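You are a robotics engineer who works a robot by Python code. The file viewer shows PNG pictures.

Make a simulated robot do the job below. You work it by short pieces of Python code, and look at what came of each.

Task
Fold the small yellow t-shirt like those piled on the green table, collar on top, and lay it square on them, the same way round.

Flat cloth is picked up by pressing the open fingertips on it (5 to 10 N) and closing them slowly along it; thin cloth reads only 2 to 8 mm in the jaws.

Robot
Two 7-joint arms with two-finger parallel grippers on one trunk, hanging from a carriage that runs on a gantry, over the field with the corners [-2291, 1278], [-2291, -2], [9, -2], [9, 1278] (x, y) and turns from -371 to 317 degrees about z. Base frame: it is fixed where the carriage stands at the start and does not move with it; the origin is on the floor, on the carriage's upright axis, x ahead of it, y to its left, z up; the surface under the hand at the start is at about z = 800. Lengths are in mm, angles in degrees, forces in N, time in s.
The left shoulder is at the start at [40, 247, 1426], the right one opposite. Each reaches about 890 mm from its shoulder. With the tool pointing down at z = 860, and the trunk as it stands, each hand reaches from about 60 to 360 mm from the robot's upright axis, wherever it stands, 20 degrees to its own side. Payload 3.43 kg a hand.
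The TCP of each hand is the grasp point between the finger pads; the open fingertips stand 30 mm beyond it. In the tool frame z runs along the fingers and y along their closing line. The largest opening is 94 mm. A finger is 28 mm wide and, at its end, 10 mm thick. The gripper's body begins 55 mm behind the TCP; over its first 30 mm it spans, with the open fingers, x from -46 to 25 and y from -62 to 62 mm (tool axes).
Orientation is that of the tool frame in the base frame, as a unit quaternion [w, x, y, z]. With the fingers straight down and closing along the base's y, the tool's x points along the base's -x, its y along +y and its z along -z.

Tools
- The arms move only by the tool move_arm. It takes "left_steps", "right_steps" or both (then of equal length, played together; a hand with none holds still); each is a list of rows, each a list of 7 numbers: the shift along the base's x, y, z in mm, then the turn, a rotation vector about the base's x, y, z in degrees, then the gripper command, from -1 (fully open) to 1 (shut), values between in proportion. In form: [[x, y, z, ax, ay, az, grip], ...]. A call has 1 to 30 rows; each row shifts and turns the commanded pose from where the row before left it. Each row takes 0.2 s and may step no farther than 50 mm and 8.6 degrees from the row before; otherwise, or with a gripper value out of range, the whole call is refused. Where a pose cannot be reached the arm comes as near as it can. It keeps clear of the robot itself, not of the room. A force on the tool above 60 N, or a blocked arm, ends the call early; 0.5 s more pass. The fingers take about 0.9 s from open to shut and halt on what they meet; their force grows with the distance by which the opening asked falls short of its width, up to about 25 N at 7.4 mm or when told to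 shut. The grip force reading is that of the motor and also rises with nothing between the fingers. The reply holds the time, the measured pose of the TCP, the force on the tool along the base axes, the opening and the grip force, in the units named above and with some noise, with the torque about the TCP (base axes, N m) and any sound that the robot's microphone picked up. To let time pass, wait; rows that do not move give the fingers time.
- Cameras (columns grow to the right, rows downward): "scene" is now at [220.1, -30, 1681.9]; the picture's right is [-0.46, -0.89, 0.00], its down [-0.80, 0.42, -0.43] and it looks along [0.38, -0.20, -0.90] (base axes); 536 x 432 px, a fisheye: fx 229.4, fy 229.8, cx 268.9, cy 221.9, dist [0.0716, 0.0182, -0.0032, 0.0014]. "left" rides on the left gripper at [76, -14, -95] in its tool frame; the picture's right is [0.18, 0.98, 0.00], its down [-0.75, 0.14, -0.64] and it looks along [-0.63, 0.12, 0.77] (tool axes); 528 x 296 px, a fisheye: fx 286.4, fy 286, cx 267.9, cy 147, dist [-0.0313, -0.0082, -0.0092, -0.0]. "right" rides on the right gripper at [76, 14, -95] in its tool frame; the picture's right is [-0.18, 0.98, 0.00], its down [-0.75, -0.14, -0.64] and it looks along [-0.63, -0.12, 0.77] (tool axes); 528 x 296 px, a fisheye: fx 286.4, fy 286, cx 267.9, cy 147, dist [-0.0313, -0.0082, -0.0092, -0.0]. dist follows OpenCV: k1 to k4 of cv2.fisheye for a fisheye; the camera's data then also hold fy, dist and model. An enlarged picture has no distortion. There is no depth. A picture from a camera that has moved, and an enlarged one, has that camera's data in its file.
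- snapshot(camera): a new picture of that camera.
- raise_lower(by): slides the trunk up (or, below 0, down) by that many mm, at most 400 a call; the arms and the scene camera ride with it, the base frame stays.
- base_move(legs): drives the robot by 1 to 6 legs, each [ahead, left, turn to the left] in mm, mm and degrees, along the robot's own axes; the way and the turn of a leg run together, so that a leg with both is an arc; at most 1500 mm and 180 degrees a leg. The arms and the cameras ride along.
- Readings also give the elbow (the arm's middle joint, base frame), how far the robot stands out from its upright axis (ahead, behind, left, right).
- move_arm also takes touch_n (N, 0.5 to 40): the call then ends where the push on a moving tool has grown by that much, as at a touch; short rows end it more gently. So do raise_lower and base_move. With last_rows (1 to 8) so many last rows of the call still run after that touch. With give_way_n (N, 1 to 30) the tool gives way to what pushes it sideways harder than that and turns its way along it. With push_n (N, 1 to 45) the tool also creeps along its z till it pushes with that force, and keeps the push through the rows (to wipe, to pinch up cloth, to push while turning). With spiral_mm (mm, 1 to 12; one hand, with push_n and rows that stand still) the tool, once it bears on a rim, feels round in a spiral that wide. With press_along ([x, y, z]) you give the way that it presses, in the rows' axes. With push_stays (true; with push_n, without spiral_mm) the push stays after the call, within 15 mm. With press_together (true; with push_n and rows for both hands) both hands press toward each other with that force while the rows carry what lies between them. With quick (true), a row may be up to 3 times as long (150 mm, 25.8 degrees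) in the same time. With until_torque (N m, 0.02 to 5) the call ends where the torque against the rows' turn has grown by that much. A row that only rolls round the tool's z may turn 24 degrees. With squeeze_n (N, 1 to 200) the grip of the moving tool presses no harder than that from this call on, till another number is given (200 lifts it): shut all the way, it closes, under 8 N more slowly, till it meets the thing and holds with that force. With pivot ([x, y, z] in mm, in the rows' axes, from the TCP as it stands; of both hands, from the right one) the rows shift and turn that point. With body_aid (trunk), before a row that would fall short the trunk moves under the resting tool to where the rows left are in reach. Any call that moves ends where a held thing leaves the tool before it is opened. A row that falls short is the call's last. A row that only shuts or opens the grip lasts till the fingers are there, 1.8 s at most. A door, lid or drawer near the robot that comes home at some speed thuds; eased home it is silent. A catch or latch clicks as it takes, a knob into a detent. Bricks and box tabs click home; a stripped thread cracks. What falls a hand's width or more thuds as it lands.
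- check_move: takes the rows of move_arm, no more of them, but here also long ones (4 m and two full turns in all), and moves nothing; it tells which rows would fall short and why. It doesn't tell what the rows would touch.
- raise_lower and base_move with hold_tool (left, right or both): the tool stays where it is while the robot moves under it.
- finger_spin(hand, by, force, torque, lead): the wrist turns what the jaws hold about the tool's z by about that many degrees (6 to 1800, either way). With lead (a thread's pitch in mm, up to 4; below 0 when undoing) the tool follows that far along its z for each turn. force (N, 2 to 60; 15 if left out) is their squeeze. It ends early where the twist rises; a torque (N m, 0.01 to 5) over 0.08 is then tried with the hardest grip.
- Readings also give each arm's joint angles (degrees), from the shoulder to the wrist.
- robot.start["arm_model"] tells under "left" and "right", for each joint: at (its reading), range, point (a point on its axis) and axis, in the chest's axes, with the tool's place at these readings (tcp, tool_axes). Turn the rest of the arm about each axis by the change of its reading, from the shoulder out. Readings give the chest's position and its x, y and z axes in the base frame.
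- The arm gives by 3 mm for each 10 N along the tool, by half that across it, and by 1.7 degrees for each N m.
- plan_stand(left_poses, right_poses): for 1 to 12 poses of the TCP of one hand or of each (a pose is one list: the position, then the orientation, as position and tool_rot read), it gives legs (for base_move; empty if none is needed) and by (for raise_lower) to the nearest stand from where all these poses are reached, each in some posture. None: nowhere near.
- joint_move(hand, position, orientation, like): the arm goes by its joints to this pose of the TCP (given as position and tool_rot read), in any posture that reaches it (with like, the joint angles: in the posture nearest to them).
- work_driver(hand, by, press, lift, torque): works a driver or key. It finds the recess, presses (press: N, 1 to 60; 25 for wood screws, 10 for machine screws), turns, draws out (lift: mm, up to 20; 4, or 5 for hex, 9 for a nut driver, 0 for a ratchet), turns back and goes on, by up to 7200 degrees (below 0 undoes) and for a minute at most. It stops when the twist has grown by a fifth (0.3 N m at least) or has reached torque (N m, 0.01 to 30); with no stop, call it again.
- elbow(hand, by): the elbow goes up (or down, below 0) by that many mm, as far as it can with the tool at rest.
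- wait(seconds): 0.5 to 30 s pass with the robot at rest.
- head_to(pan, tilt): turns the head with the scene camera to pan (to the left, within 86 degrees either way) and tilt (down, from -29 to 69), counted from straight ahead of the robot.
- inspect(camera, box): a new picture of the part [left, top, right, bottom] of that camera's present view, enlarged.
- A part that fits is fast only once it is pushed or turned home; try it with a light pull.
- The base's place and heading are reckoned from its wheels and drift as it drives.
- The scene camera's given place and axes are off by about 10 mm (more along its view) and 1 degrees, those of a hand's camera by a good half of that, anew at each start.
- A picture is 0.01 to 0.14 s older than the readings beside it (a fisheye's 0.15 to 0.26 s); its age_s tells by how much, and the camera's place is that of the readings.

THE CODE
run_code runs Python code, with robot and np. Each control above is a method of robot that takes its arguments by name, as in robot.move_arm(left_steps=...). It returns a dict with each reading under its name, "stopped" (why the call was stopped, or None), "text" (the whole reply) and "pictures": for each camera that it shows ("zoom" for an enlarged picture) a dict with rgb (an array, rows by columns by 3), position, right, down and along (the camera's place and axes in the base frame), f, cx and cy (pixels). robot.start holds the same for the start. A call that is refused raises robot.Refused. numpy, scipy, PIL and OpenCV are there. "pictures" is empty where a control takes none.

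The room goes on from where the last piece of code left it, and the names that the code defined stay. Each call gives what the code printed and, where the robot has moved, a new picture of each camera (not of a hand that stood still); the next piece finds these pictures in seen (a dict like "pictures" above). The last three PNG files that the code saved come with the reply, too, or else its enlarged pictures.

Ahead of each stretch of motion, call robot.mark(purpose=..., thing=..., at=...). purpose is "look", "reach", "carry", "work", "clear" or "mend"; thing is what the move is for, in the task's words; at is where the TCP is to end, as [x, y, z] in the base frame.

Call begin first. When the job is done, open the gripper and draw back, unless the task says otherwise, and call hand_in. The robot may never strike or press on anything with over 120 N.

Request:
begin()

```text
The code runs in /workdir/runs/start0.
time: 0.0
left_position: [389.9, -41.7, 1037.4]
left_tool_rot: [0.0, 0.0, 1.0, 0.0]
left_ft_force: [0.0, 0.0, 0.0]
left_ft_torque: [0.0, 0.0, 0.0]
left_width: 94.0
left_finger_force: 0.1
left_joint angles: [12.1, -7.5, -41.1, 100.6, 5.8, -114.7, 36.3]
left_elbow: [133.0, 183.0, 1105.0]
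right_position: [463.2, -443.5, 1061.6]
right_tool_rot: [0.0, 0.0, 1.0, 0.0]
right_ft_force: [0.0, 0.0, 0.0]
right_ft_torque: [0.0, 0.0, 0.0]
right_width: 94.0
right_finger_force: 0.1
right_joint angles: [94.2, 64.4, -113.7, 92.6, -70.0, 0.9, 118.0]
right_elbow: [212.0, -538.0, 1426.0]
trunk travel left (down, up): [-579.0, 202.0]
robot x, y, heading: [0.2, 1.5, -0.1]
stands out: [520.0, 90.0, 310.0, 610.0]
chest position: [0.0, 1.2, 1426.1]
chest axes: [[1.0, 0.0, 0.0], [0.0, 1.0, 0.0], [0.0, 0.0, 1.0]]
head pan, tilt: [-27.4, 64.5]
at 0 s; pictures: scene, right, left
```

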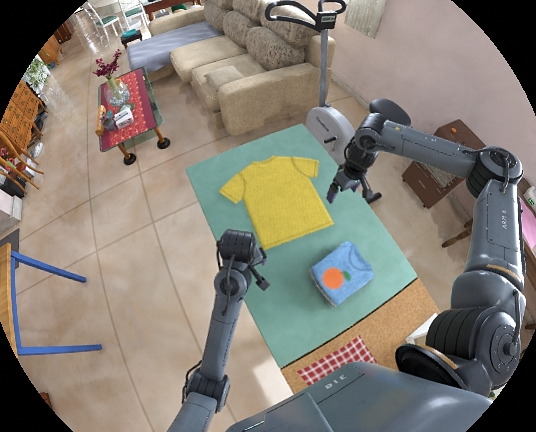

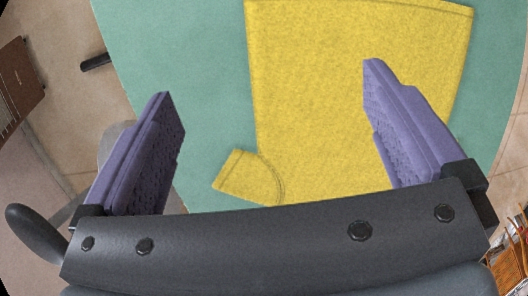

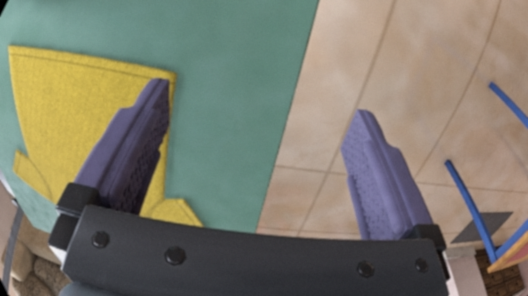

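```python
print(robot.start.keys())
sc=robot.start['pictures']['scene']
print({k:v for k,v in sc.items() if k!='rgb'})
r1=robot.inspect(camera='scene',box=[295,225,395,320])
r2=robot.inspect(camera='scene',box=[200,130,360,270])
print(r1['text'])
print({k:v for k,v in r1['pictures']['zoom'].items() if k!='rgb'}, r1['pictures']['zoom']['rgb'].shape)
```

```text
dict_keys(['stopped', 'text', 'time', 'left_position', 'left_tool_rot', 'left_ft_force', 'left_ft_torque', 'left_width', 'left_finger_force', 'left_joint angles', 'left_elbow', 'right_position', 'right_tool_rot', 'right_ft_force', 'right_ft_torque', 'right_width', 'right_finger_force', 'right_joint angles', 'right_elbow', 'trunk travel left (down, up)', 'robot x, y, heading', 'stands out', 'chest position', 'chest axes', 'head pan, tilt', 'pictures', 'arm_model'])
{'position': array([ 220.1,  -30. , 1681.9]), 'right': array([-0.461 , -0.8874,  0.    ]), 'down': array([-0.8013,  0.4162, -0.4298]), 'along': array([ 0.3814, -0.1981, -0.9029]), 'f': 229.4, 'cx': 268.9, 'cy': 221.9, 'fy': 229.8, 'dist': array([ 0.0716,  0.0182, -0.0032,  0.0014]), 'model': 'fisheye', 'age_s': 0.228}
4.54 times; it has an f, cx and cy of its own
{'position': array([ 220.1,  -30. , 1681.9]), 'right': array([-0.461 , -0.8874,  0.    ]), 'down': array([-0.8013,  0.4162, -0.4298]), 'along': array([ 0.3814, -0.1981, -0.9029]), 'f': 1041.9, 'cx': -118.8, 'cy': 6.8, 'age_s': 0.228} (536, 536, 3)
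at 0 s; pictures: 002_zoom.png, 003_zoom.png
```

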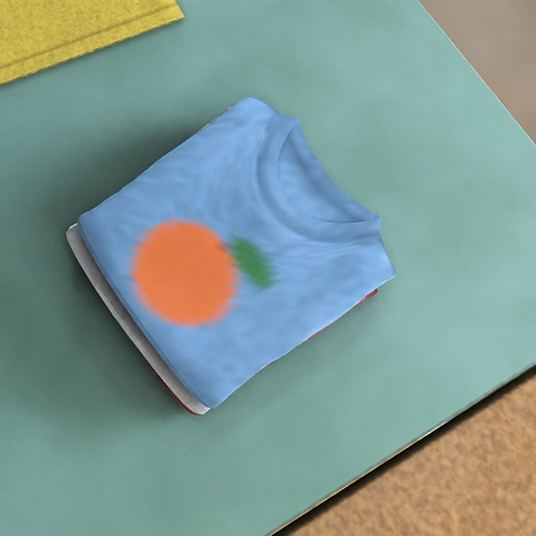

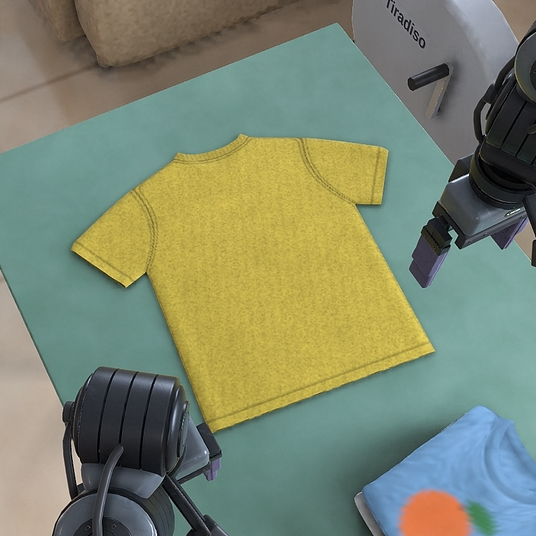

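```python
import cv2
from PIL import Image
def proj(c,P):
    P=np.asarray(P,float); d=P-c['position']
    x=d@c['right'];y=d@c['down'];z=d@c['along']
    if c.get('model')=='fisheye':
        r=np.hypot(x,y);th=np.arctan2(r,z);k=c['dist']
        td=th*(1+k[0]*th**2+k[1]*th**4+k[2]*th**6+k[3]*th**8)
        s=td/np.maximum(r,1e-9)
        return np.stack([c['f']*x*s+c['cx'],c.get('fy',c['f'])*y*s+c['cy']],-1)
    return np.stack([c['f']*x/z+c['cx'],c.get('fy',c['f'])*y/z+c['cy']],-1)
def ray(c,u,v):
    a=(u-c['cx'])/c['f'];b=(v-c['cy'])/c.get('fy',c['f'])
    if c.get('model')=='fisheye':
        td=np.hypot(a,b);th=td;k=c['dist']
        for _ in range(30):
            th=td/(1+k[0]*th**2+k[1]*th**4+k[2]*th**6+k[3]*th**8)
        s=np.sin(th)/max(td,1e-9);d=np.array([a*s,b*s,np.cos(th)])
    else: d=np.array([a,b,1.])
    w=d[0]*c['right']+d[1]*c['down']+d[2]*c['along']
    return w/np.linalg.norm(w)
def hit(c,u,v,z):
    w=ray(c,u,v);return c['position']+w*(z-c['position'][2])/w[2]
def tri(obs):
    A=np.zeros((3,3));b=np.zeros(3)
    for c,u,v in obs:
        w=ray(c,u,v);M=np.eye(3)-np.outer(w,w);A+=M;b+=M@c['position']
    p=np.linalg.solve(A,b)
    return p,[np.linalg.norm(np.cross(p-c['position'],ray(c,u,v))) for c,u,v in obs]
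def ortho(c,xr,yr,z,s=1.0,name=None,grid=50):
    # x up, y left
    xs=np.arange(xr[1],xr[0],-1/s);ys=np.arange(yr[1],yr[0],-1/s)
    X,Y=np.meshgrid(xs,ys,indexing='ij')
    uv=proj(c,np.stack([X,Y,np.full_like(X,z)],-1)).astype(np.float32)
    im=cv2.remap(np.ascontiguousarray(c['rgb']),uv[...,0],uv[...,1],cv2.INTER_CUBIC)
    if grid:
        ov=im.copy()
        for x in range(int(np.ceil(xr[0]/grid))*grid,int(xr[1]),grid):
            r=int((xr[1]-x)*s);cv2.line(ov,(0,r),(im.shape[1],r),(255,255,255),1)
        for y in range(int(np.ceil(yr[0]/grid))*grid,int(yr[1]),grid):
            q=int((yr[1]-y)*s);cv2.line(ov,(q,0),(q,im.shape[0]),(255,255,255),1)
        im=cv2.addWeighted(im,.7,ov,.3,0)
        for x in range(int(np.ceil(xr[0]/grid))*grid,int(xr[1]),grid):
            r=int((xr[1]-x)*s);cv2.putText(im,str(x),(0,r),0,.4,(255,0,0),1)
        for y in range(int(np.ceil(yr[0]/grid))*grid,int(yr[1]),grid):
            q=int((yr[1]-y)*s);cv2.putText(im,str(y),(q-15,12),0,.4,(255,0,0),1)
    if name: Image.fromarray(im).save(name)
    return im
zp=r1['pictures']['zoom'];zs=r2['pictures']['zoom']
r3=robot.inspect(camera='scene',box=[170,110,430,380])
za=r3['pictures']['zoom']
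ortho(za,(0,1100),(-750,0),800,1.0,'top.png')
r4=robot.inspect(camera='scene',box=[245,140,305,190])
Image.fromarray(r4['pictures']['zoom']['rgb']).save('collar.png')
r5=robot.inspect(camera='right',box=[180,0,500,230])
Image.fromarray(r5['pictures']['zoom']['rgb']).save('r.png')
R0=robot.start['pictures']['right'];L0=robot.start['pictures']['left']
print(tri([(zs,435,351),(R0,245,-1)]))
print(tri([(zs,435,351),(L0,9,45)]))
print(tri([(R0,475,9),(L0,175,73)]))
print(tri([(zs,389,148),(R0,212,187)]))
print(tri([(zs,382,205),(R0,235,148)]))
print(tri([(zs,127,288),(L0,183,198)]))
```

```text
(array([ 445.90272038, -466.42734272,  808.54326615]), [np.float64(4.6351958648235625), np.float64(4.635195864823623)])
(array([ 444.85747517, -463.20532901,  813.82093494]), [np.float64(4.172891761501089), np.float64(4.172891761501061)])
(array([ 472.77321404, -144.00961166,  815.88913656]), [np.float64(3.907484326092019), np.float64(3.9074843260920304)])
(array([ 803.49235668, -630.18900037,  758.74157368]), [np.float64(3.9789647736279585), np.float64(3.978964773627908)])
(array([ 704.89458658, -552.04607012,  766.35725903]), [np.float64(5.882991254574211), np.float64(5.8829912545741365)])
(array([ 735.69336081, -136.52203052,  803.32629721]), [np.float64(0.7254066796500156), np.float64(0.7254066796499599)])
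at 0 s; pictures: top.png, collar.png, r.png
```

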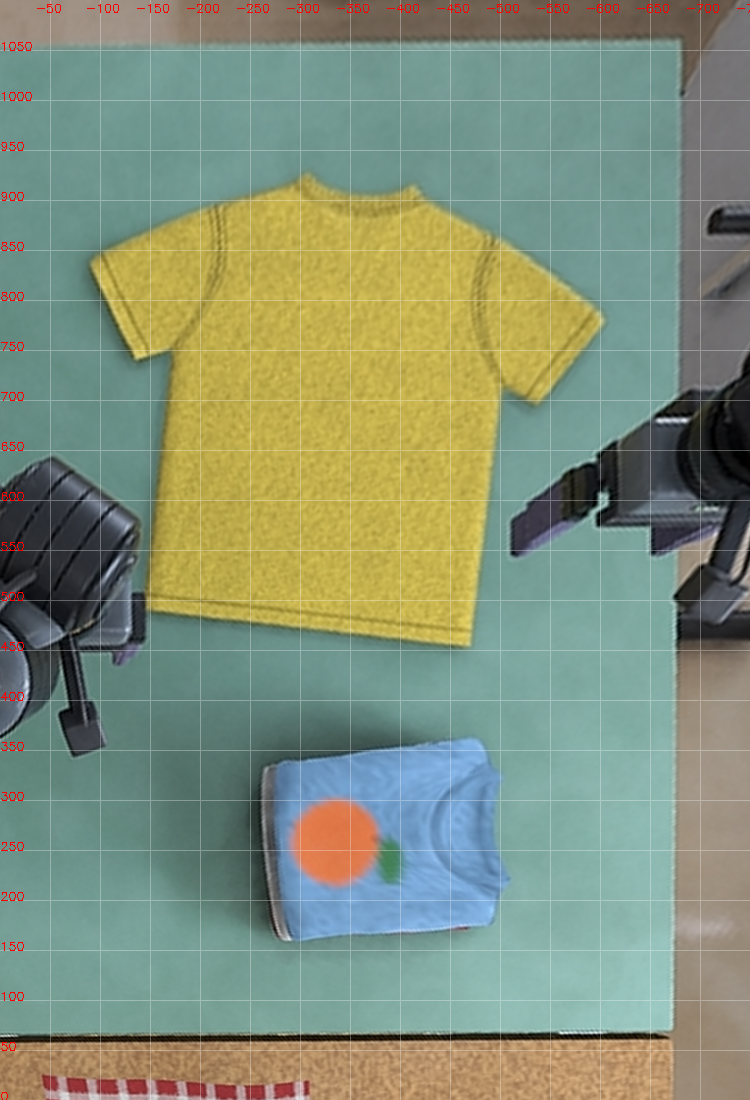

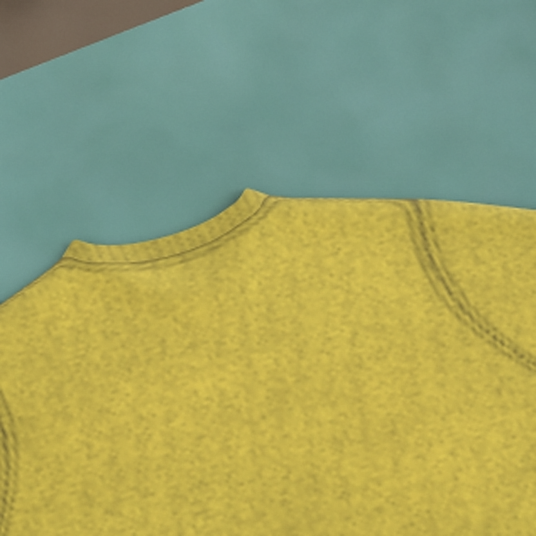

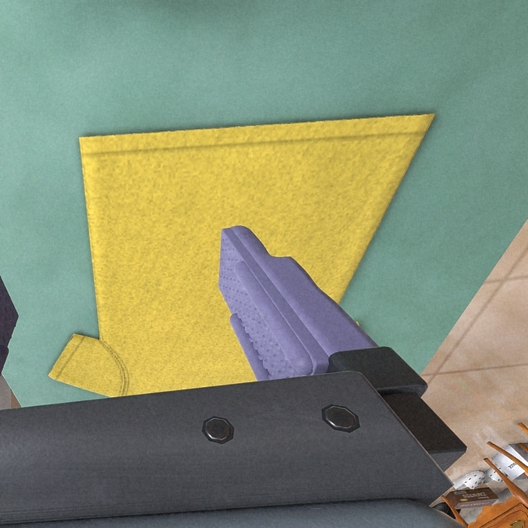

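```python
import json
am=robot.start['arm_model']
print(am)
ortho(robot.start['pictures']['scene'],(-300,1200),(-900,500),800,0.6,'wide.png',grid=100)
from scipy.spatial.transform import Rotation as Rot
def Rdown(yaw):
    return Rot.from_euler('z',yaw,degrees=True)*Rot.from_quat([0,1,0,0])
def q(R):
    x,y,z,w=R.as_quat();return [w,x,y,z]
def fromq(qq):
    return Rot.from_quat([qq[1],qq[2],qq[3],qq[0]])
try:
    print(robot.plan_stand(left_poses=[[850,-150,830]+q(Rdown(0)),[900,-300,830]+q(Rdown(0))],right_poses=[[500,-170,830]+q(Rdown(0)),[800,-570,830]+q(Rdown(0))])['text'])
except Exception as e: print(e)
```

```text
{'left': {'at': [12.14, -7.49, -41.12, 100.59, 5.83, -114.71, 36.33], 'range': [[-66.0, 170.0], [-23.0, 147.0], [-147.0, 147.0], [2.0, 144.0], [-84.0, 84.0], [-115.0, 115.0], [-172.0, 172.0]], 'point': [[40.0, 173.2, 0.0], [40.0, 246.2, 0.0], [61.2, 232.9, -98.5], [133.1, 181.6, -320.8], [332.7, -0.8, -231.3], [389.9, -42.8, -198.6], [389.9, -42.8, -253.6]], 'axis': [[0.0, -1.0, 0.0], [0.9776, 0.0, 0.2103], [-0.2086, 0.1304, 0.9693], [-0.6636, -0.7469, -0.0423], [-0.3371, 0.2481, 0.9082], [-0.5923, -0.8057, 0.0002], [-0.0003, 0.0005, 1.0]], 'slides': [False, False, False, False, False, False, False], 'tcp': [389.9, -42.9, -388.6], 'tool_axes': [[-1.0, -0.0003, -0.0003], [-0.0003, 1.0, -0.0005], [0.0003, -0.0005, -1.0]]}, 'right': {'at': [94.15, 64.44, -113.68, 92.63, -70.03, 0.91, 117.97], 'range': [[-66.0, 170.0], [-23.0, 147.0], [-147.0, 147.0], [2.0, 144.0], [-84.0, 84.0], [-115.0, 115.0], [-172.0, 172.0]], 'point': [[40.0, -173.2, 0.0], [40.0, -246.2, 0.0], [83.7, -337.9, 3.2], [212.5, -539.5, 0.0], [462.8, -443.7, -96.3], [463.3, -444.8, -174.4], [463.3, -444.8, -229.4]], 'axis': [[0.0, -1.0, 0.0], [0.0724, 0.0, -0.9974], [0.4303, -0.9021, 0.0312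], [0.295, 0.1732, 0.9397], [0.4689, -0.8831, 0.0156], [0.8832, 0.469, -0.0003], [-0.0004, 0.0001, -1.0]], 'slides': [False, False, False, False, False, False, False], 'tcp': [463.2, -444.7, -364.4], 'tool_axes': [[-1.0, 0.0001, 0.0004], [0.0001, 1.0, 0.0001], [-0.0004, 0.0001, -1.0]]}}
legs: None
by: None
at 0 s; pictures: scene, wide.png
```

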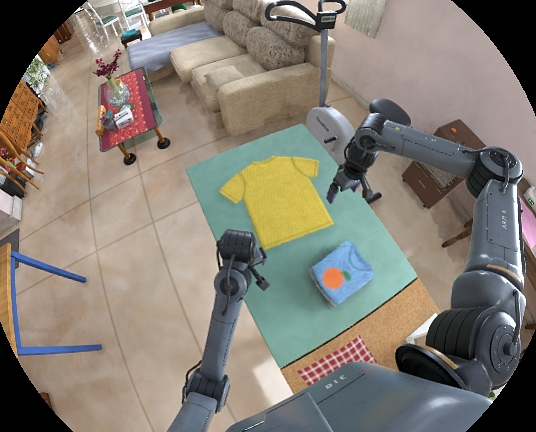

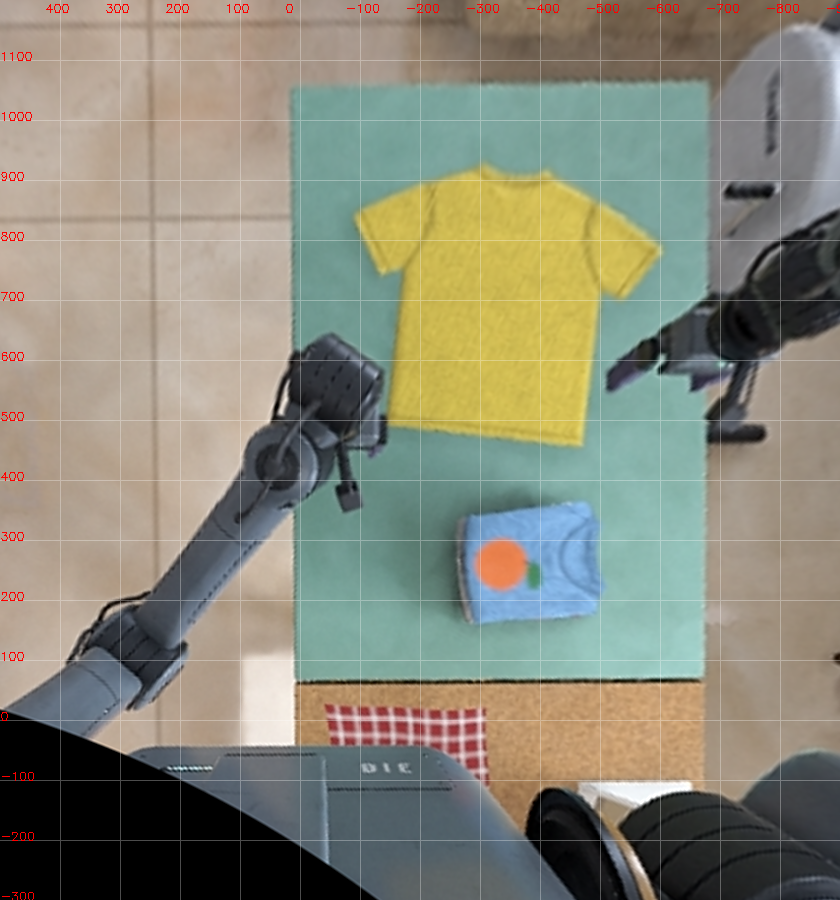

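```python
from scipy.optimize import least_squares
def rod(a,t):
    K=np.array([[0,-a[2],a[1]],[a[2],0,-a[0]],[-a[1],a[0],0]])
    return np.eye(3)+np.sin(t)*K+(1-np.cos(t))*K@K
AM={h:{k:np.array(v,float) for k,v in am[h].items()} for h in am}
for h in AM: AM[h]['axis']/=np.linalg.norm(AM[h]['axis'],axis=1)[:,None]
def fk(h,qd):
    m=AM[h];R=np.eye(3);t=np.zeros(3);pts=[];ax=[]
    for i in range(7):
        p=m['point'][i];pts.append(R@p+t);ax.append(R@m['axis'][i])
        Ri=rod(m['axis'][i],np.radians(qd[i]-m['at'][i]))
        t=t+R@(p-Ri@p);R=R@Ri
    return R@m['tcp']+t,R@m['tool_axes'].T,np.array(pts),np.array(ax)
def Rz(d): return rod([0,0,1],np.radians(d))
def mintilt(h,tip,head,cz,q0=None,n=2):
    # least lean with which the fingertips reach tip
    m=AM[h];P=Rz(-head)@(np.array(tip,float)-[0,0,cz]);best=None
    lo=m['range'][:,0]+3;hi=m['range'][:,1]-3;lo[3]=14
    for s in ([70,10,-60,50,0,-60,0],[70,10,-90,60,-60,0,0],[60,0,0,40,0,-90,0])[:n]:
        def f(x):
            p,R,pts,_=fk(h,x);return np.r_[(p+30*R[:,2]-P),20*R[:2,2],0.001*(x-s)]
        r=least_squares(f,np.clip(s,lo+1,hi-1),bounds=(lo,hi),max_nfev=60)
        p,R,pts,_=fk(h,r.x);e=np.linalg.norm(p+30*R[:,2]-P);z=Rz(head)@R[:,2]
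        o=(np.degrees(np.arccos(-z[2]))+(100 if e>2 else 0),np.degrees(np.arctan2(z[1],z[0])),r.x)
        if best is None or o[0]<best[0]: best=o
    return best
import time;t0=time.time()
cz=1170
for head in [-110,-90,-70,-60,-50,-40,-30,-20,-10,0,10,30]:
    out=[]
    for h,pts in (('left',[(825,-110),(790,-425),(750,-560),(475,-455),(503,-160),(885,-355)]),('right',[(503,-160),(488,-290),(475,-455),(750,-560),(805,-272),(885,-355)])):
        out.append([int(mintilt(h,(*p,803),head,cz,n=1)[0]) for p in pts])
    print(head,out)
print(time.time()-t0)
```

```text
code4:25: RuntimeWarning: invalid value encountered in arccos
  o=(np.degrees(np.arccos(-z[2]))+(100 if e>2 else 0),np.degrees(np.arctan2(z[1],z[0])),r.x)
Traceback (most recent call last):
  File "code4", line 33, in <module>
    out.append([int(mintilt(h,(*p,803),head,cz,n=1)[0]) for p in pts])
                ~~~^^^^^^^^^^^^^^^^^^^^^^^^^^^^^^^^^^^^
ValueError: cannot convert float NaN to integer
at 0 s; pictures: none, as the robot has not moved
```

```python
for h in AM:
    U,_,Vt=np.linalg.svd(AM[h]['tool_axes']);AM[h]['tool_axes']=U@Vt
def mintilt(h,tip,head,cz,q0=None,n=2):
    m=AM[h];P=Rz(-head)@(np.array(tip,float)-[0,0,cz]);best=None
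    lo=m['range'][:,0]+3;hi=m['range'][:,1]-3;lo[3]=14
    for s in ([70,10,-60,50,0,-60,0],[70,10,-90,60,-60,0,0],[60,0,0,40,0,-90,0])[:n]:
        def f(x):
            p,R,pts,_=fk(h,x);return np.r_[(p+30*R[:,2]-P),10*(R[:,2]-[0,0,-1]),0.001*(x-s)]
        r=least_squares(f,np.clip(s,lo+1,hi-1),bounds=(lo,hi),max_nfev=60)
        p,R,pts,_=fk(h,r.x);e=np.linalg.norm(p+30*R[:,2]-P);z=Rz(head)@R[:,2]
        o=(np.degrees(np.arccos(np.clip(-z[2],-1,1)))+(100 if e>2 else 0),np.degrees(np.arctan2(z[1],z[0])),r.x)
        if best is None or o[0]<best[0]: best=o
    return best
t0=time.time()
cz=1170
for head in [-110,-90,-70,-60,-50,-40,-30,-20,-10,0,10,30]:
    out=[]
    for h,pts in (('left',[(825,-110),(790,-425),(750,-560),(475,-455),(503,-160),(885,-355)]),('right',[(503,-160),(488,-290),(475,-455),(750,-560),(805,-272),(885,-355)])):
        out.append([int(mintilt(h,(*p,803),head,cz,n=1)[0]) for p in pts])
    print(head,out)
print(time.time()-t0)
```

```text
-110 [[56, 0, 0, 28, 143, 5], [183, 184, 181, 183, 186, 186]]
-90 [[10, 0, 9, 2, 136, 6], [182, 178, 174, 177, 183, 182]]
-70 [[0, 8, 29, 8, 16, 18], [50, 39, 38, 173, 177, 176]]
-60 [[0, 19, 46, 0, 15, 29], [35, 24, 23, 171, 174, 174]]
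-50 [[0, 32, 166, 0, 13, 45], [22, 13, 6, 169, 171, 172]]
-40 [[1, 54, 167, 1, 12, 166], [19, 5, 0, 168, 169, 170]]
-30 [[12, 167, 168, 19, 9, 167], [2, 0, 0, 167, 167, 169]]
-20 [[25, 168, 170, 34, 5, 168], [3, 5, 17, 165, 164, 168]]
-10 [[41, 169, 171, 53, 0, 169], [8, 9, 7, 39, 36, 167]]
0 [[166, 171, 174, 173, 12, 171], [11, 12, 1, 25, 21, 164]]
10 [[168, 174, 176, 177, 26, 173], [13, 3, 0, 15, 9, 38]]
30 [[173, 179, 181, 183, 43, 177], [17, 0, 0, 2, 0, 15]]
7.839298248291016
at 0 s; pictures: none, as the robot has not moved
```

```python
r=robot.inspect(camera='scene',box=[170,290,450,432]);Image.fromarray(r['pictures']['zoom']['rgb']).save('a.png')
r=robot.inspect(camera='scene',box=[380,100,536,400]);Image.fromarray(r['pictures']['zoom']['rgb']).save('b.png')
for P in ([[800,-120,830]+q(Rdown(0))],[[860,-300,830]+q(Rdown(0))]):
    print(robot.plan_stand(left_poses=P)['text'])
print(robot.plan_stand(left_poses=[[780,-120,830]+q(Rdown(0))],right_poses=[[503,-160,830]+q(Rdown(0))])['text'])
for cz in (1120,1170,1220):
  for head in [-40,-35,-30]:
    out=[]
    for h,pts in (('left',[(805,-125),(790,60),(755,-230)]),('right',[(503,-160),(470,20),(455,-100)])):
        out.append([tuple(int(v) for v in mintilt(h,(*p,803),head,cz,n=2)[:2]) for p in pts])
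    print(cz,head,out)
```

```text
legs: [[0.0, 0.0, -90.0]]
by: -400.0
legs: [[0.0, 0.0, -90.0]]
by: -400.0
legs: None
by: None
1120 -40 [[(0, 54), (0, -16), (0, 52)], [(9, 27), (26, 49), (7, 39)]]
1120 -35 [[(1, -25), (0, 104), (3, -35)], [(3, 26), (20, 51), (1, 41)]]
1120 -30 [[(6, -26), (0, 87), (9, -35)], [(0, 23), (14, 53), (0, 46)]]
1170 -40 [[(0, 71), (0, -5), (0, -34)], [(9, 25), (26, 45), (7, 37)]]
1170 -35 [[(3, -25), (0, 77), (6, -35)], [(3, 25), (20, 48), (1, 40)]]
1170 -30 [[(9, -26), (0, 91), (12, -35)], [(0, 21), (14, 50), (0, 48)]]
1220 -40 [[(1, -24), (0, 95), (3, -34)], [(10, 21), (26, 39), (8, 34)]]
1220 -35 [[(6, -25), (0, 102), (9, -35)], [(5, 22), (20, 43), (2, 36)]]
1220 -30 [[(12, -26), (0, 96), (15, -35)], [(0, 18), (14, 46), (0, 46)]]
at 0 s; pictures: scene, a.png, b.png
```

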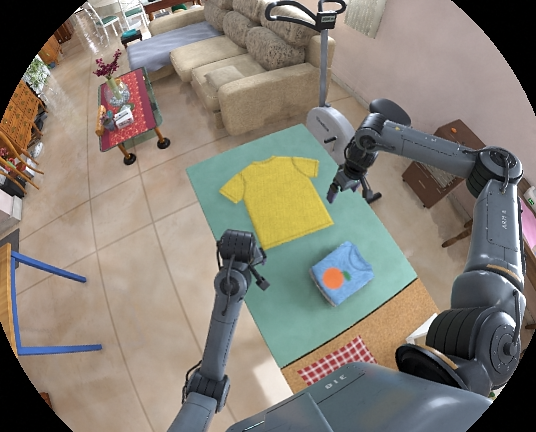

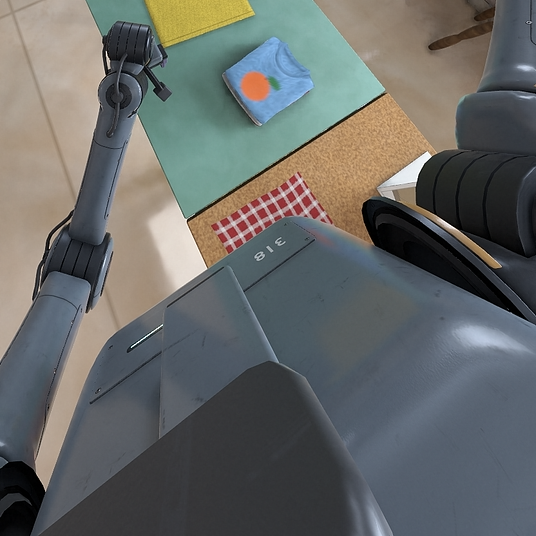

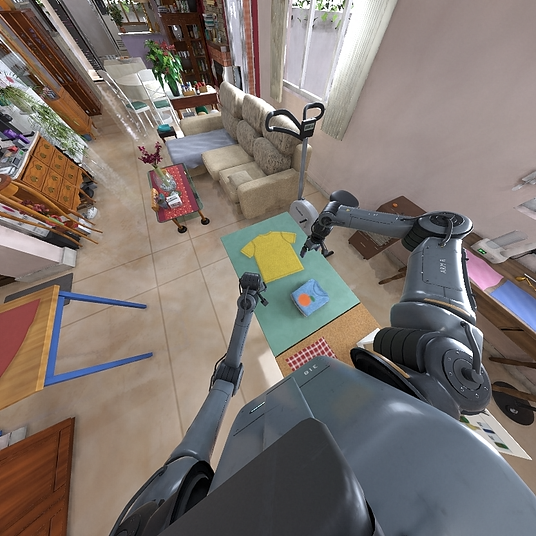

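```python
S0=dict(zp=zp,zs=zs,za=za)
robot.mark(purpose='reach',thing='yellow t-shirt',at=[805,-125,830])
r=robot.base_move(legs=[[0,0,-33]],hold_tool='both')
print(r['text'])
last=r
```

```text
time: 1.4
left_position: [389.6, -42.1, 1037.5]
left_tool_rot: [0.0, 0.001, 1.0, -0.001]
left_ft_force: [-1.5, 0.1, -0.4]
left_ft_torque: [-0.07, -0.29, -0.15]
left_width: 94.0
left_finger_force: 0.0
left_joint angles: [9.9, -7.4, -37.0, 102.9, 0.4, -115.2, 40.1]
left_elbow: [131.0, 179.0, 1102.0]
right_position: [462.8, -444.1, 1061.6]
right_tool_rot: [0.0, 0.001, 1.0, 0.0]
right_ft_force: [-1.7, -0.9, -2.0]
right_ft_torque: [0.14, -0.06, 0.01]
right_width: 94.0
right_finger_force: 0.0
right_joint angles: [93.4, 59.6, -112.9, 89.9, -70.1, 1.7, 117.4]
right_elbow: [210.0, -534.0, 1425.0]
trunk travel left (down, up): [-579.0, 202.0]
robot x, y, heading: [0.5, -1.8, -2.8]
stands out: [540.0, 90.0, 310.0, 600.0]
chest position: [0.0, 1.2, 1426.0]
chest axes: [[0.9988, -0.0499, 0.0], [0.0499, 0.9988, -0.0001], [0.0, 0.0001, 1.0]]
head pan, tilt: [-27.4, 64.5]
cut short: leg 1
at 1 s; pictures: scene
```

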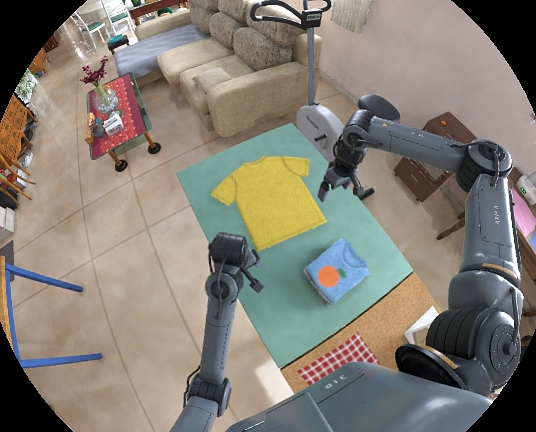

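```python
r=robot.base_move(legs=[[0,0,-30]],hold_tool='right')
print(r['text'])
last=r
```

```text
time: 6.2
left_position: [314.9, -232.4, 1037.5]
left_tool_rot: [0.0, 0.261, 0.965, 0.0]
left_ft_force: [-0.6, 0.5, -1.7]
left_ft_torque: [-0.3, -0.02, 0.12]
left_width: 94.0
left_finger_force: 0.1
left_joint angles: [9.9, -7.3, -37.2, 102.9, 0.6, -115.1, 40.0]
left_elbow: [203.0, 89.0, 1102.0]
right_position: [460.7, -445.4, 1061.8]
right_tool_rot: [-0.001, 0.001, 1.0, 0.002]
right_ft_force: [-2.8, 1.5, -1.7]
right_ft_torque: [-0.17, -0.14, 0.0]
right_width: 94.0
right_finger_force: 0.0
right_joint angles: [88.8, 4.5, -115.4, 44.0, -70.9, 17.4, 99.7]
right_elbow: [184.0, -411.0, 1406.0]
trunk travel left (down, up): [-580.0, 201.0]
robot x, y, heading: [0.5, 2.8, -33.3]
stands out: [680.0, 90.0, 310.0, 330.0]
chest position: [-0.0, 1.3, 1426.9]
chest axes: [[0.8375, -0.5464, 0.0], [0.5464, 0.8375, 0.0001], [0.0, -0.0001, 1.0]]
head pan, tilt: [-27.4, 64.5]
at 6 s; pictures: scene, left
```

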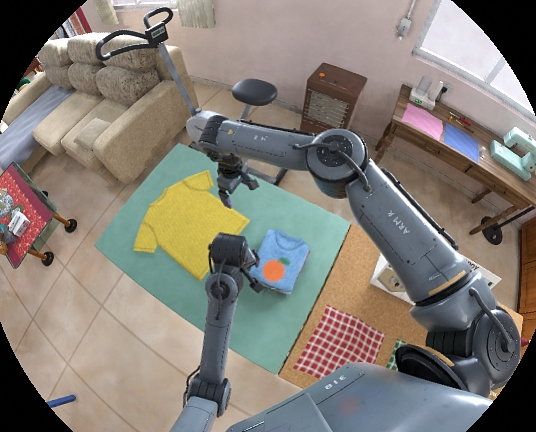

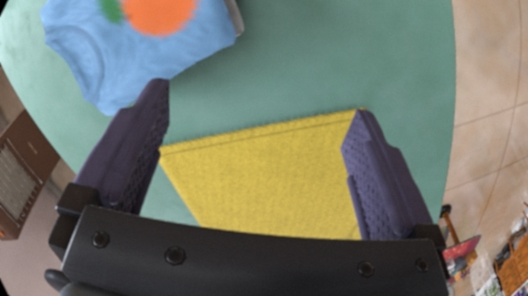

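```python
S1=seen['scene'];L1=seen['left']
zp1=robot.inspect(camera='scene',box=[235,218,325,308])['pictures']['zoom']
zl1=robot.inspect(camera='left',box=[30,0,280,170])['pictures']['zoom']
zs1=robot.inspect(camera='scene',box=[115,150,275,300])['pictures']['zoom']
print(S1['position'])
```

```text
[ 167.3 -145.1 1682.7]
at 6 s; pictures: 019_zoom.png, 020_zoom.png, 021_zoom.png
```

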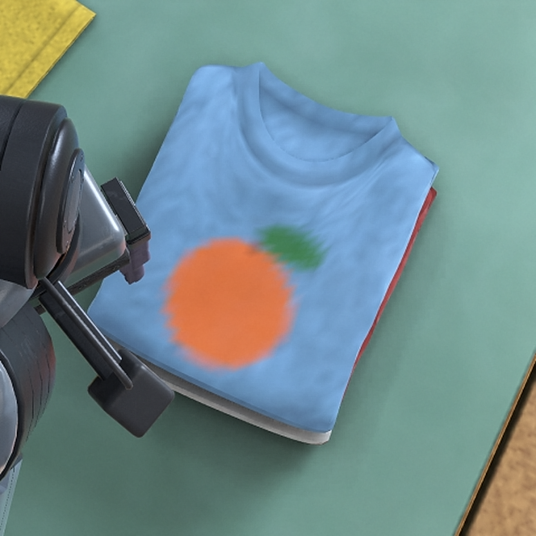

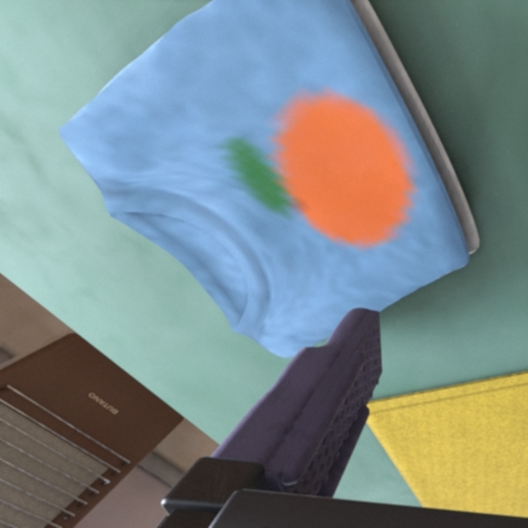

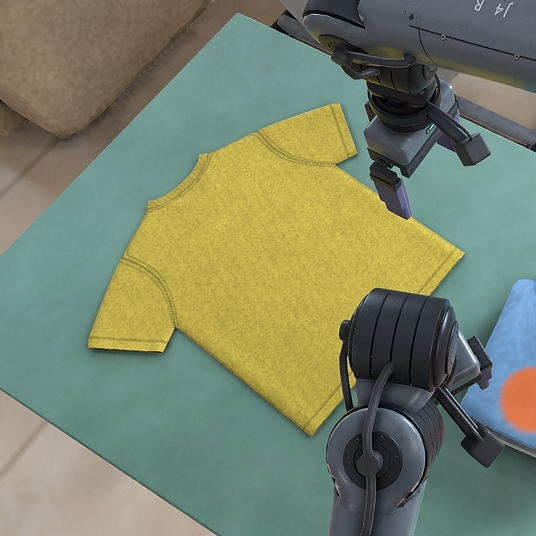

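```python
for n,o in dict(leaf=[(zp,252,262),(zp1,291,247),(zl1,258,176)],orange=[(zp,184,273),(zp1,229,303),(zl1,345,168)],tipA=[(zp,297,118),(zp1,262,62),(zl1,236,329)],tipB=[(zp,380,216),(zp1,392,117),(zl1,110,214)],c1=[(zp,396,273),(zp1,438,169),(zl1,60,131)],c2=[(zp,78,221),(zl1,468,262)],c3=[(zp,214,408),(zp1,333,430)],hemR=[(zs,435,351),(zs1,465,254),(zl1,364,402),(L0,9,45)],hemL=[(zs1,311,436),(L0,175,73),(R0,475,9)]).items():
    p,e=tri(o);print(n,p.round(),np.round(e,1))
def Rt(yaw,tf=0,ts=0):
    # yaw about z; tf: fingers lean toward the yawed +x; ts: fingers lean toward the yawed +y
    return Rot.from_euler('z',yaw,degrees=True)*Rot.from_euler('x',ts,degrees=True)*Rot.from_euler('y',-tf,degrees=True)*Rot.from_quat([0,1,0,0])
def tcp_of(tip,R): return np.array(tip,float)-30*R.as_matrix()[:,2]
def ik(h,p,R,head,cz,s,marg=2,emin=15):
    m=AM[h];P=Rz(-head)@(np.array(p,float)-[0,1,cz]);Rm=Rz(-head)@R.as_matrix()
    lo=m['range'][:,0]+marg;hi=m['range'][:,1]-marg;lo[3]=emin;s=np.array(s,float)
    def f(x):
        pp,RR,pts,_=fk(h,x);return np.r_[pp-P,200*Rot.from_matrix(RR@Rm.T).as_rotvec(),0.004*(x-s)]
    r=least_squares(f,np.clip(s,lo+.5,hi-.5),bounds=(lo,hi),max_nfev=80)
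    pts=fk(h,r.x)[2]
    return round(float(np.linalg.norm(r.fun[:6])),1),r.x.round(),(Rz(head)@pts[3]+[0,0,cz]).round()
print(Rt(0,20,0).as_matrix()[:,2],Rt(0,0,20).as_matrix()[:,2])
sl=[65,5,-40,40,0,-80,30];sr=[70,-10,-110,50,-60,20,100]
for cz in (1130,1170):
  print(cz)
  for tip,R in [((828,-128,803),Rt(-6,12)),((828,-128,803),Rt(-6,18)),((785,60,840),Rt(-6,15)),((760,-200,810),Rt(-6,15)),((760,-200,810),Rt(-6,25,15))]:
    print('L',tip,ik('left',tcp_of(tip,R),R,-33.3,cz,sl))
  for tip,R in [((504,-174,803),Rt(-6,0)),((504,-174,803),Rt(-6,10)),((460,15,830),Rt(-6,10,20)),((450,-70,810),Rt(-6,0,40))]:
    print('R',tip,ik('right',tcp_of(tip,R),R,-33.3,cz,sr))
```

```text
leaf [ 229. -367.  870.] [8.9 4.6 6.7]
orange [ 246. -319.  857.] [9.4 4.3 9.1]
tipA [ 311. -481.  851.] [9.3 3.4 6.3]
tipB [ 212. -480.  866.] [8.7 4.9 6.2]
c1 [ 171. -460.  869.] [8.8 5.7 5.4]
c2 [ 337. -282.  793.] [0.7 0.7]
c3 [ 155. -301.  778.] [2.5 2.5]
hemR [ 446. -472.  802.] [6.6 4.8 4.8 4.4]
hemL [ 473. -147.  818.] [4.5 4.6 4.8]
[ 0.34202014  0.         -0.93969262] [ 0.          0.34202014 -0.93969262]
1130
L (828, -128, 803) (0.0, array([ 67.,   8.,  -2.,  26.,  -5., -82.,  26.]), array([ 462.,   45., 1029.]))
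L (828, -128, 803) (0.0, array([ 58.,   8.,  -4.,  42.,  -4., -83.,  27.]), array([447.,  57., 981.]))
L (785, 60, 840) (0.0, array([  39.,   15.,   15.,   80.,    0., -106.,    6.]), array([410., 139., 895.]))
L (760, -200, 810) (0.0, array([ 56.,   1.,  -9.,  48.,   3., -91.,  29.]), array([420.,  23., 966.]))
L (760, -200, 810) (0.0, array([ 57.,   5., -30.,  48.,   6., -91.,  35.]), array([425.,  29., 969.]))
R (504, -174, 803) (0.0, array([  93.,  -21., -105.,   44.,  -80.,   14.,  128.]), array([ 236., -272., 1137.]))
R (504, -174, 803) (0.0, array([  92.,  -10., -101.,   65.,  -74.,   -1.,  139.]), array([ 222., -332., 1137.]))
R (460, 15, 830) (0.0, array([ 85., -14., -89.,  77., -69.,  -6., 153.]), array([ 228., -308., 1101.]))
R (450, -70, 810) (0.0, array([ 75.,   4., -83.,  77., -64.,  13., 134.]), array([ 178., -401., 1044.]))
1170
L (828, -128, 803) (1.0, array([ 70.,   7.,  -2.,  15.,  -0., -73.,  22.]), array([ 463.,   37., 1082.]))
L (828, -128, 803) (0.0, array([ 58.,   8.,  -5.,  36.,  -5., -78.,  29.]), array([ 446.,   58., 1018.]))
L (785, 60, 840) (0.0, array([  36.,   14.,   16.,   78.,   -2., -101.,    8.]), array([398., 141., 923.]))
L (760, -200, 810) (0.0, array([ 55.,   1.,  -9.,  44.,   1., -86.,  31.]), array([416.,  25., 999.]))
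L (760, -200, 810) (0.0, array([ 56.,   4., -31.,  43.,   6., -86.,  36.]), array([ 419.,   26., 1002.]))
R (504, -174, 803) (1.5, array([  87.,  -21., -103.,   40.,  -80.,    7.,  125.]), array([ 235., -270., 1146.]))
R (504, -174, 803) (0.0, array([  88.,  -11., -103.,   63.,  -71.,   -3.,  137.]), array([ 223., -328., 1153.]))
R (460, 15, 830) (0.0, array([ 80., -14., -91.,  75., -66.,  -8., 150.]), array([ 225., -306., 1116.]))
R (450, -70, 810) (0.0, array([ 72.,   3., -87.,  73., -61.,  13., 131.]), array([ 176., -395., 1068.]))
at 6 s; pictures: none, as the robot has not moved
```

```python
from scipy.spatial.transform import Slerp
from scipy.interpolate import PchipInterpolator
def pose(h,r=None):
    r=r or last
    return np.array(r[h+'_position'],float),fromq(r[h+'_tool_rot'])
def tipof(h,r=None):
    p,R=pose(h,r);return p+30*R.as_matrix()[:,2]
def g_of(w): return float(np.clip(1-2*w/94,-1,1))
G={'left':-1.,'right':-1.}
def rows(h,keys,n,ease=True):
    # keys: (t in 0..1, fingertip point, R, grip)
    p0,R0_=pose(h);ts=[0]+[k[0] for k in keys]
    T=np.array([tipof(h)]+[k[1] for k in keys],float)
    Rs=Rot.concatenate([R0_]+[k[2] for k in keys]);gs=[G[h]]+[k[3] for k in keys]
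    s=np.linspace(0,1,n+1)
    if ease: s=0.5*s+0.5*(0.5-0.5*np.cos(np.pi*s))
    s=np.clip(s,0,ts[-1])
    Tt=PchipInterpolator(ts,T)(s);Rr=Slerp(ts,Rs)(s);gg=np.interp(s,ts,gs)
    P=Tt-30*Rr.as_matrix()[:,:,2];out=[]
    for i in range(n):
        out.append([float(v) for v in (*(P[i+1]-P[i]),*np.degrees((Rr[i+1]*Rr[i].inv()).as_rotvec()),gg[i+1])])
    return out
def mx(a):
    a=np.array(a);return np.linalg.norm(a[:,:3],axis=1).max().round(1),np.linalg.norm(a[:,3:6],axis=1).max().round(1)
def show(r):
    for h in ('left','right'):
        print(h,'tip',tipof(h,r).round(1),'F',r[h+'_ft_force'],'w',r[h+'_width'],'gf',r[h+'_finger_force'],'q',r[h+'_joint angles'],'elb',r[h+'_elbow'])
    print('stopped',r['stopped'],'base',r['robot x, y, heading'],'chest',r['chest position'])
    ex=[l for l in r['text'].split('\n') if not l.startswith(('left_','right_','trunk','robot x','stands','chest','head pan','time'))]
    if ex: print(ex)
def go(L=None,R=None,**kw):
    global last
    a={}
    if L is not None: a['left_steps']=L
    if R is not None: a['right_steps']=R
    last=robot.move_arm(**a,**kw)
    if L is not None: G['left']=L[-1][6]
    if R is not None: G['right']=R[-1][6]
    show(last);return last
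Lr=rows('left',[(1,(812,-128,1180),Rt(-6,14),g_of(38))],16)
pR=tipof('right')
Rr=rows('right',[(0.35,pR+[0,25,40],Rt(-2,2),g_of(70)),(1,(488,-174,1180),Rt(-6,7),g_of(38))],16)
print(mx(Lr),mx(Rr))
print(robot.check_move(left_steps=Lr,right_steps=Rr)['text'])
```

```text
(np.float64(42.4), np.float64(2.2)) (np.float64(34.1), np.float64(0.8))
left hand would fall short: row 1, 2, 3, 4, 5, 6, 7 (row 1: joint 6 at its end (1 is at the shoulder); short by 7.0 mm and 0.0 degrees; another posture of the arm reaches the last pose; with body_aid the robot looks for a place from which the rows are in reach)
at 6 s; pictures: scene
```

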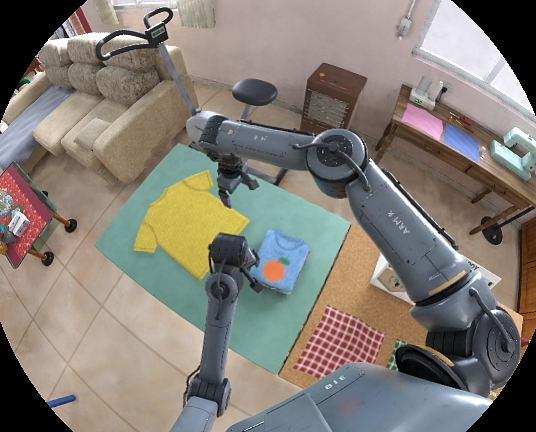

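```python
pL=tipof('left')
Lr=rows('left',[(0.4,(520,-170,1030),Rt(-22,14),g_of(75)),(1,(812,-128,1180),Rt(-6,14),g_of(38))],17)
Rr=rows('right',[(0.35,pR+[0,20,50],Rt(-2,2),g_of(75)),(1,(488,-174,1180),Rt(-6,7),g_of(38))],17)
print(mx(Lr),mx(Rr))
c=robot.check_move(left_steps=Lr,right_steps=Rr);print(c['text'])
if 'short' not in c['text']:
    robot.mark(purpose='reach',thing='yellow t-shirt: left sleeve and hem corner',at=[805,-127,835])
    go(Lr,Rr)
```

```text
(np.float64(40.2), np.float64(2.9)) (np.float64(32.5), np.float64(0.7))
every row is in reach
left tip [ 812.1 -127.6 1180.5] F [0.7, 0.6, -2.9] w 37.0 gf 0.0 q [63.1, 7.1, -2.3, 46.5, 0.3, -96.9, 22.0] elb [453.0, 47.9, 1302.0]
right tip [ 488.5 -174.3 1180.3] F [-1.3, 1.6, -1.0] w 38.3 gf 0.0 q [106.6, -10.0, -105.3, 70.4, -74.2, 16.0, 144.7] elb [213.0, -326.0, 1513.0]
stopped None base [0.5, 2.8, -33.3] chest [0.1, 1.2, 1427.0]
["left joints allow a turn about the tool's z of: [250.0, -200.0]", "right joints allow a turn about the tool's z of: [30.0, -190.0]"]
at 10 s; pictures: scene, right, left
```

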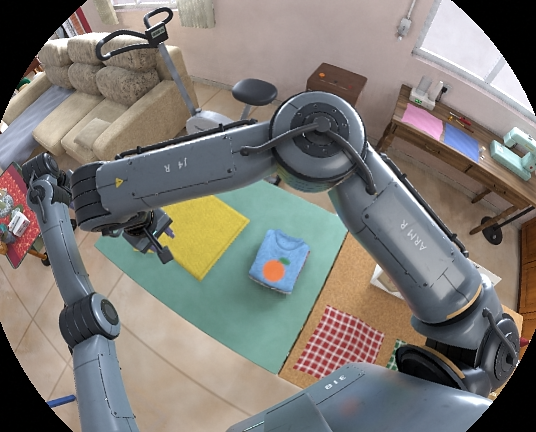

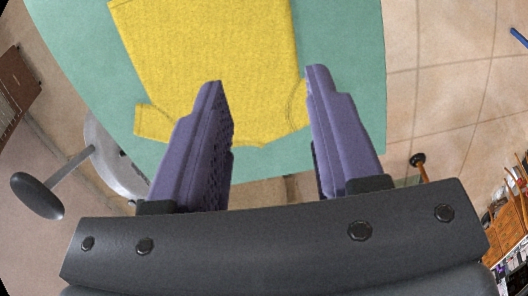

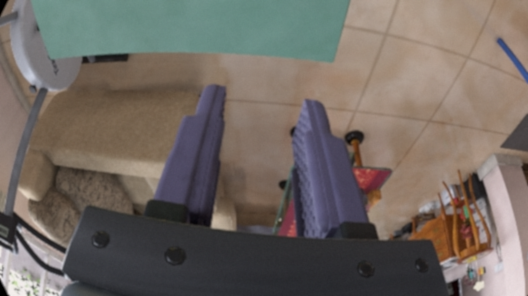

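```python
S2=seen['scene'];R2=seen['right'];L2=seen['left']
zp2=robot.inspect(camera='scene',box=[235,218,325,308])['pictures']['zoom']
robot.mark(purpose='reach',thing='yellow t-shirt: left sleeve and hem corner',at=[805,-127,922])
last=robot.raise_lower(by=-287);show(last)
```

```text
left tip [ 812.  -127.4  893.5] F [-0.5, 0.5, -1.2] w 37.0 gf 0.1 q [62.9, 7.2, -2.0, 46.6, -0.9, -96.8, 23.0] elb [453.0, 49.0, 1016.0]
right tip [ 488.6 -174.1  893.6] F [-2.8, 1.2, 1.2] w 38.3 gf 0.0 q [107.2, -10.2, -106.2, 70.6, -73.2, 16.7, 145.3] elb [213.0, -325.0, 1230.0]
stopped None base [0.5, 2.8, -33.3] chest [0.2, 1.2, 1141.1]
at 14 s; pictures: scene, right, left, 027_zoom.png
```

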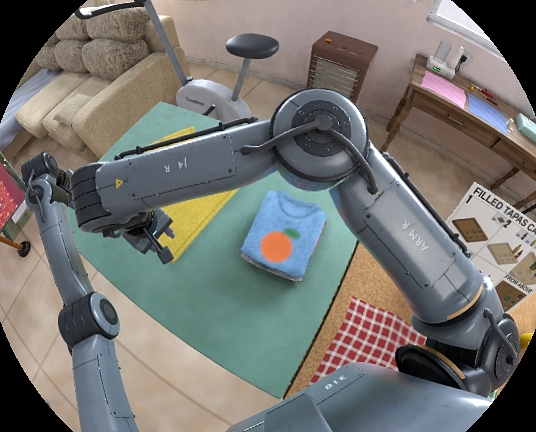

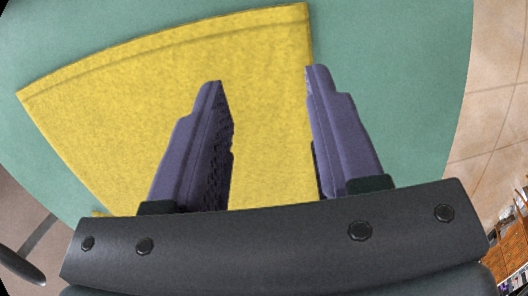

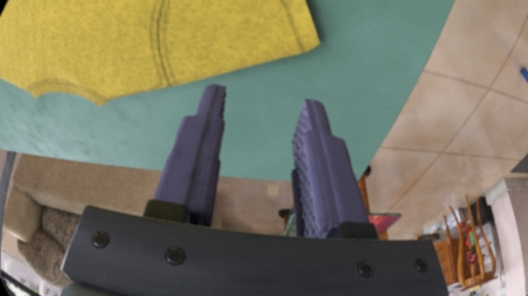

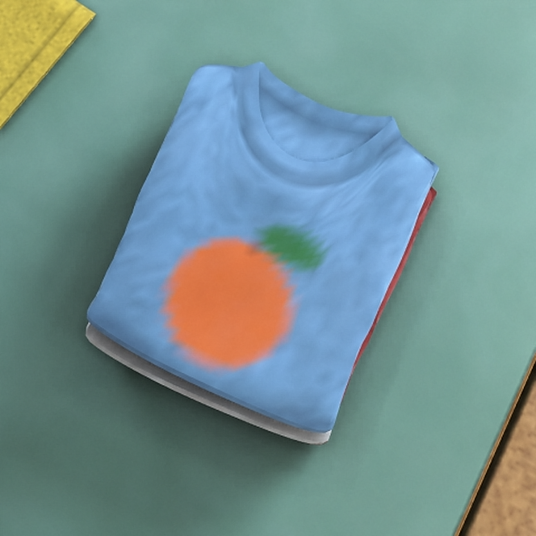

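```python
S3=seen['scene'];R3=seen['right'];L3=seen['left']
zp3=robot.inspect(camera='scene',box=[225,178,340,293])['pictures']['zoom']
def big(c,name,k=2):
    Image.fromarray(c['rgb']).resize((c['rgb'].shape[1]*k,c['rgb'].shape[0]*k),Image.BICUBIC).save(name)
Image.fromarray(zp3['rgb']).save('a.png');big(R3,'b.png');big(L3,'c.png')
```

```text
at 14 s; pictures: a.png, b.png, c.png
```

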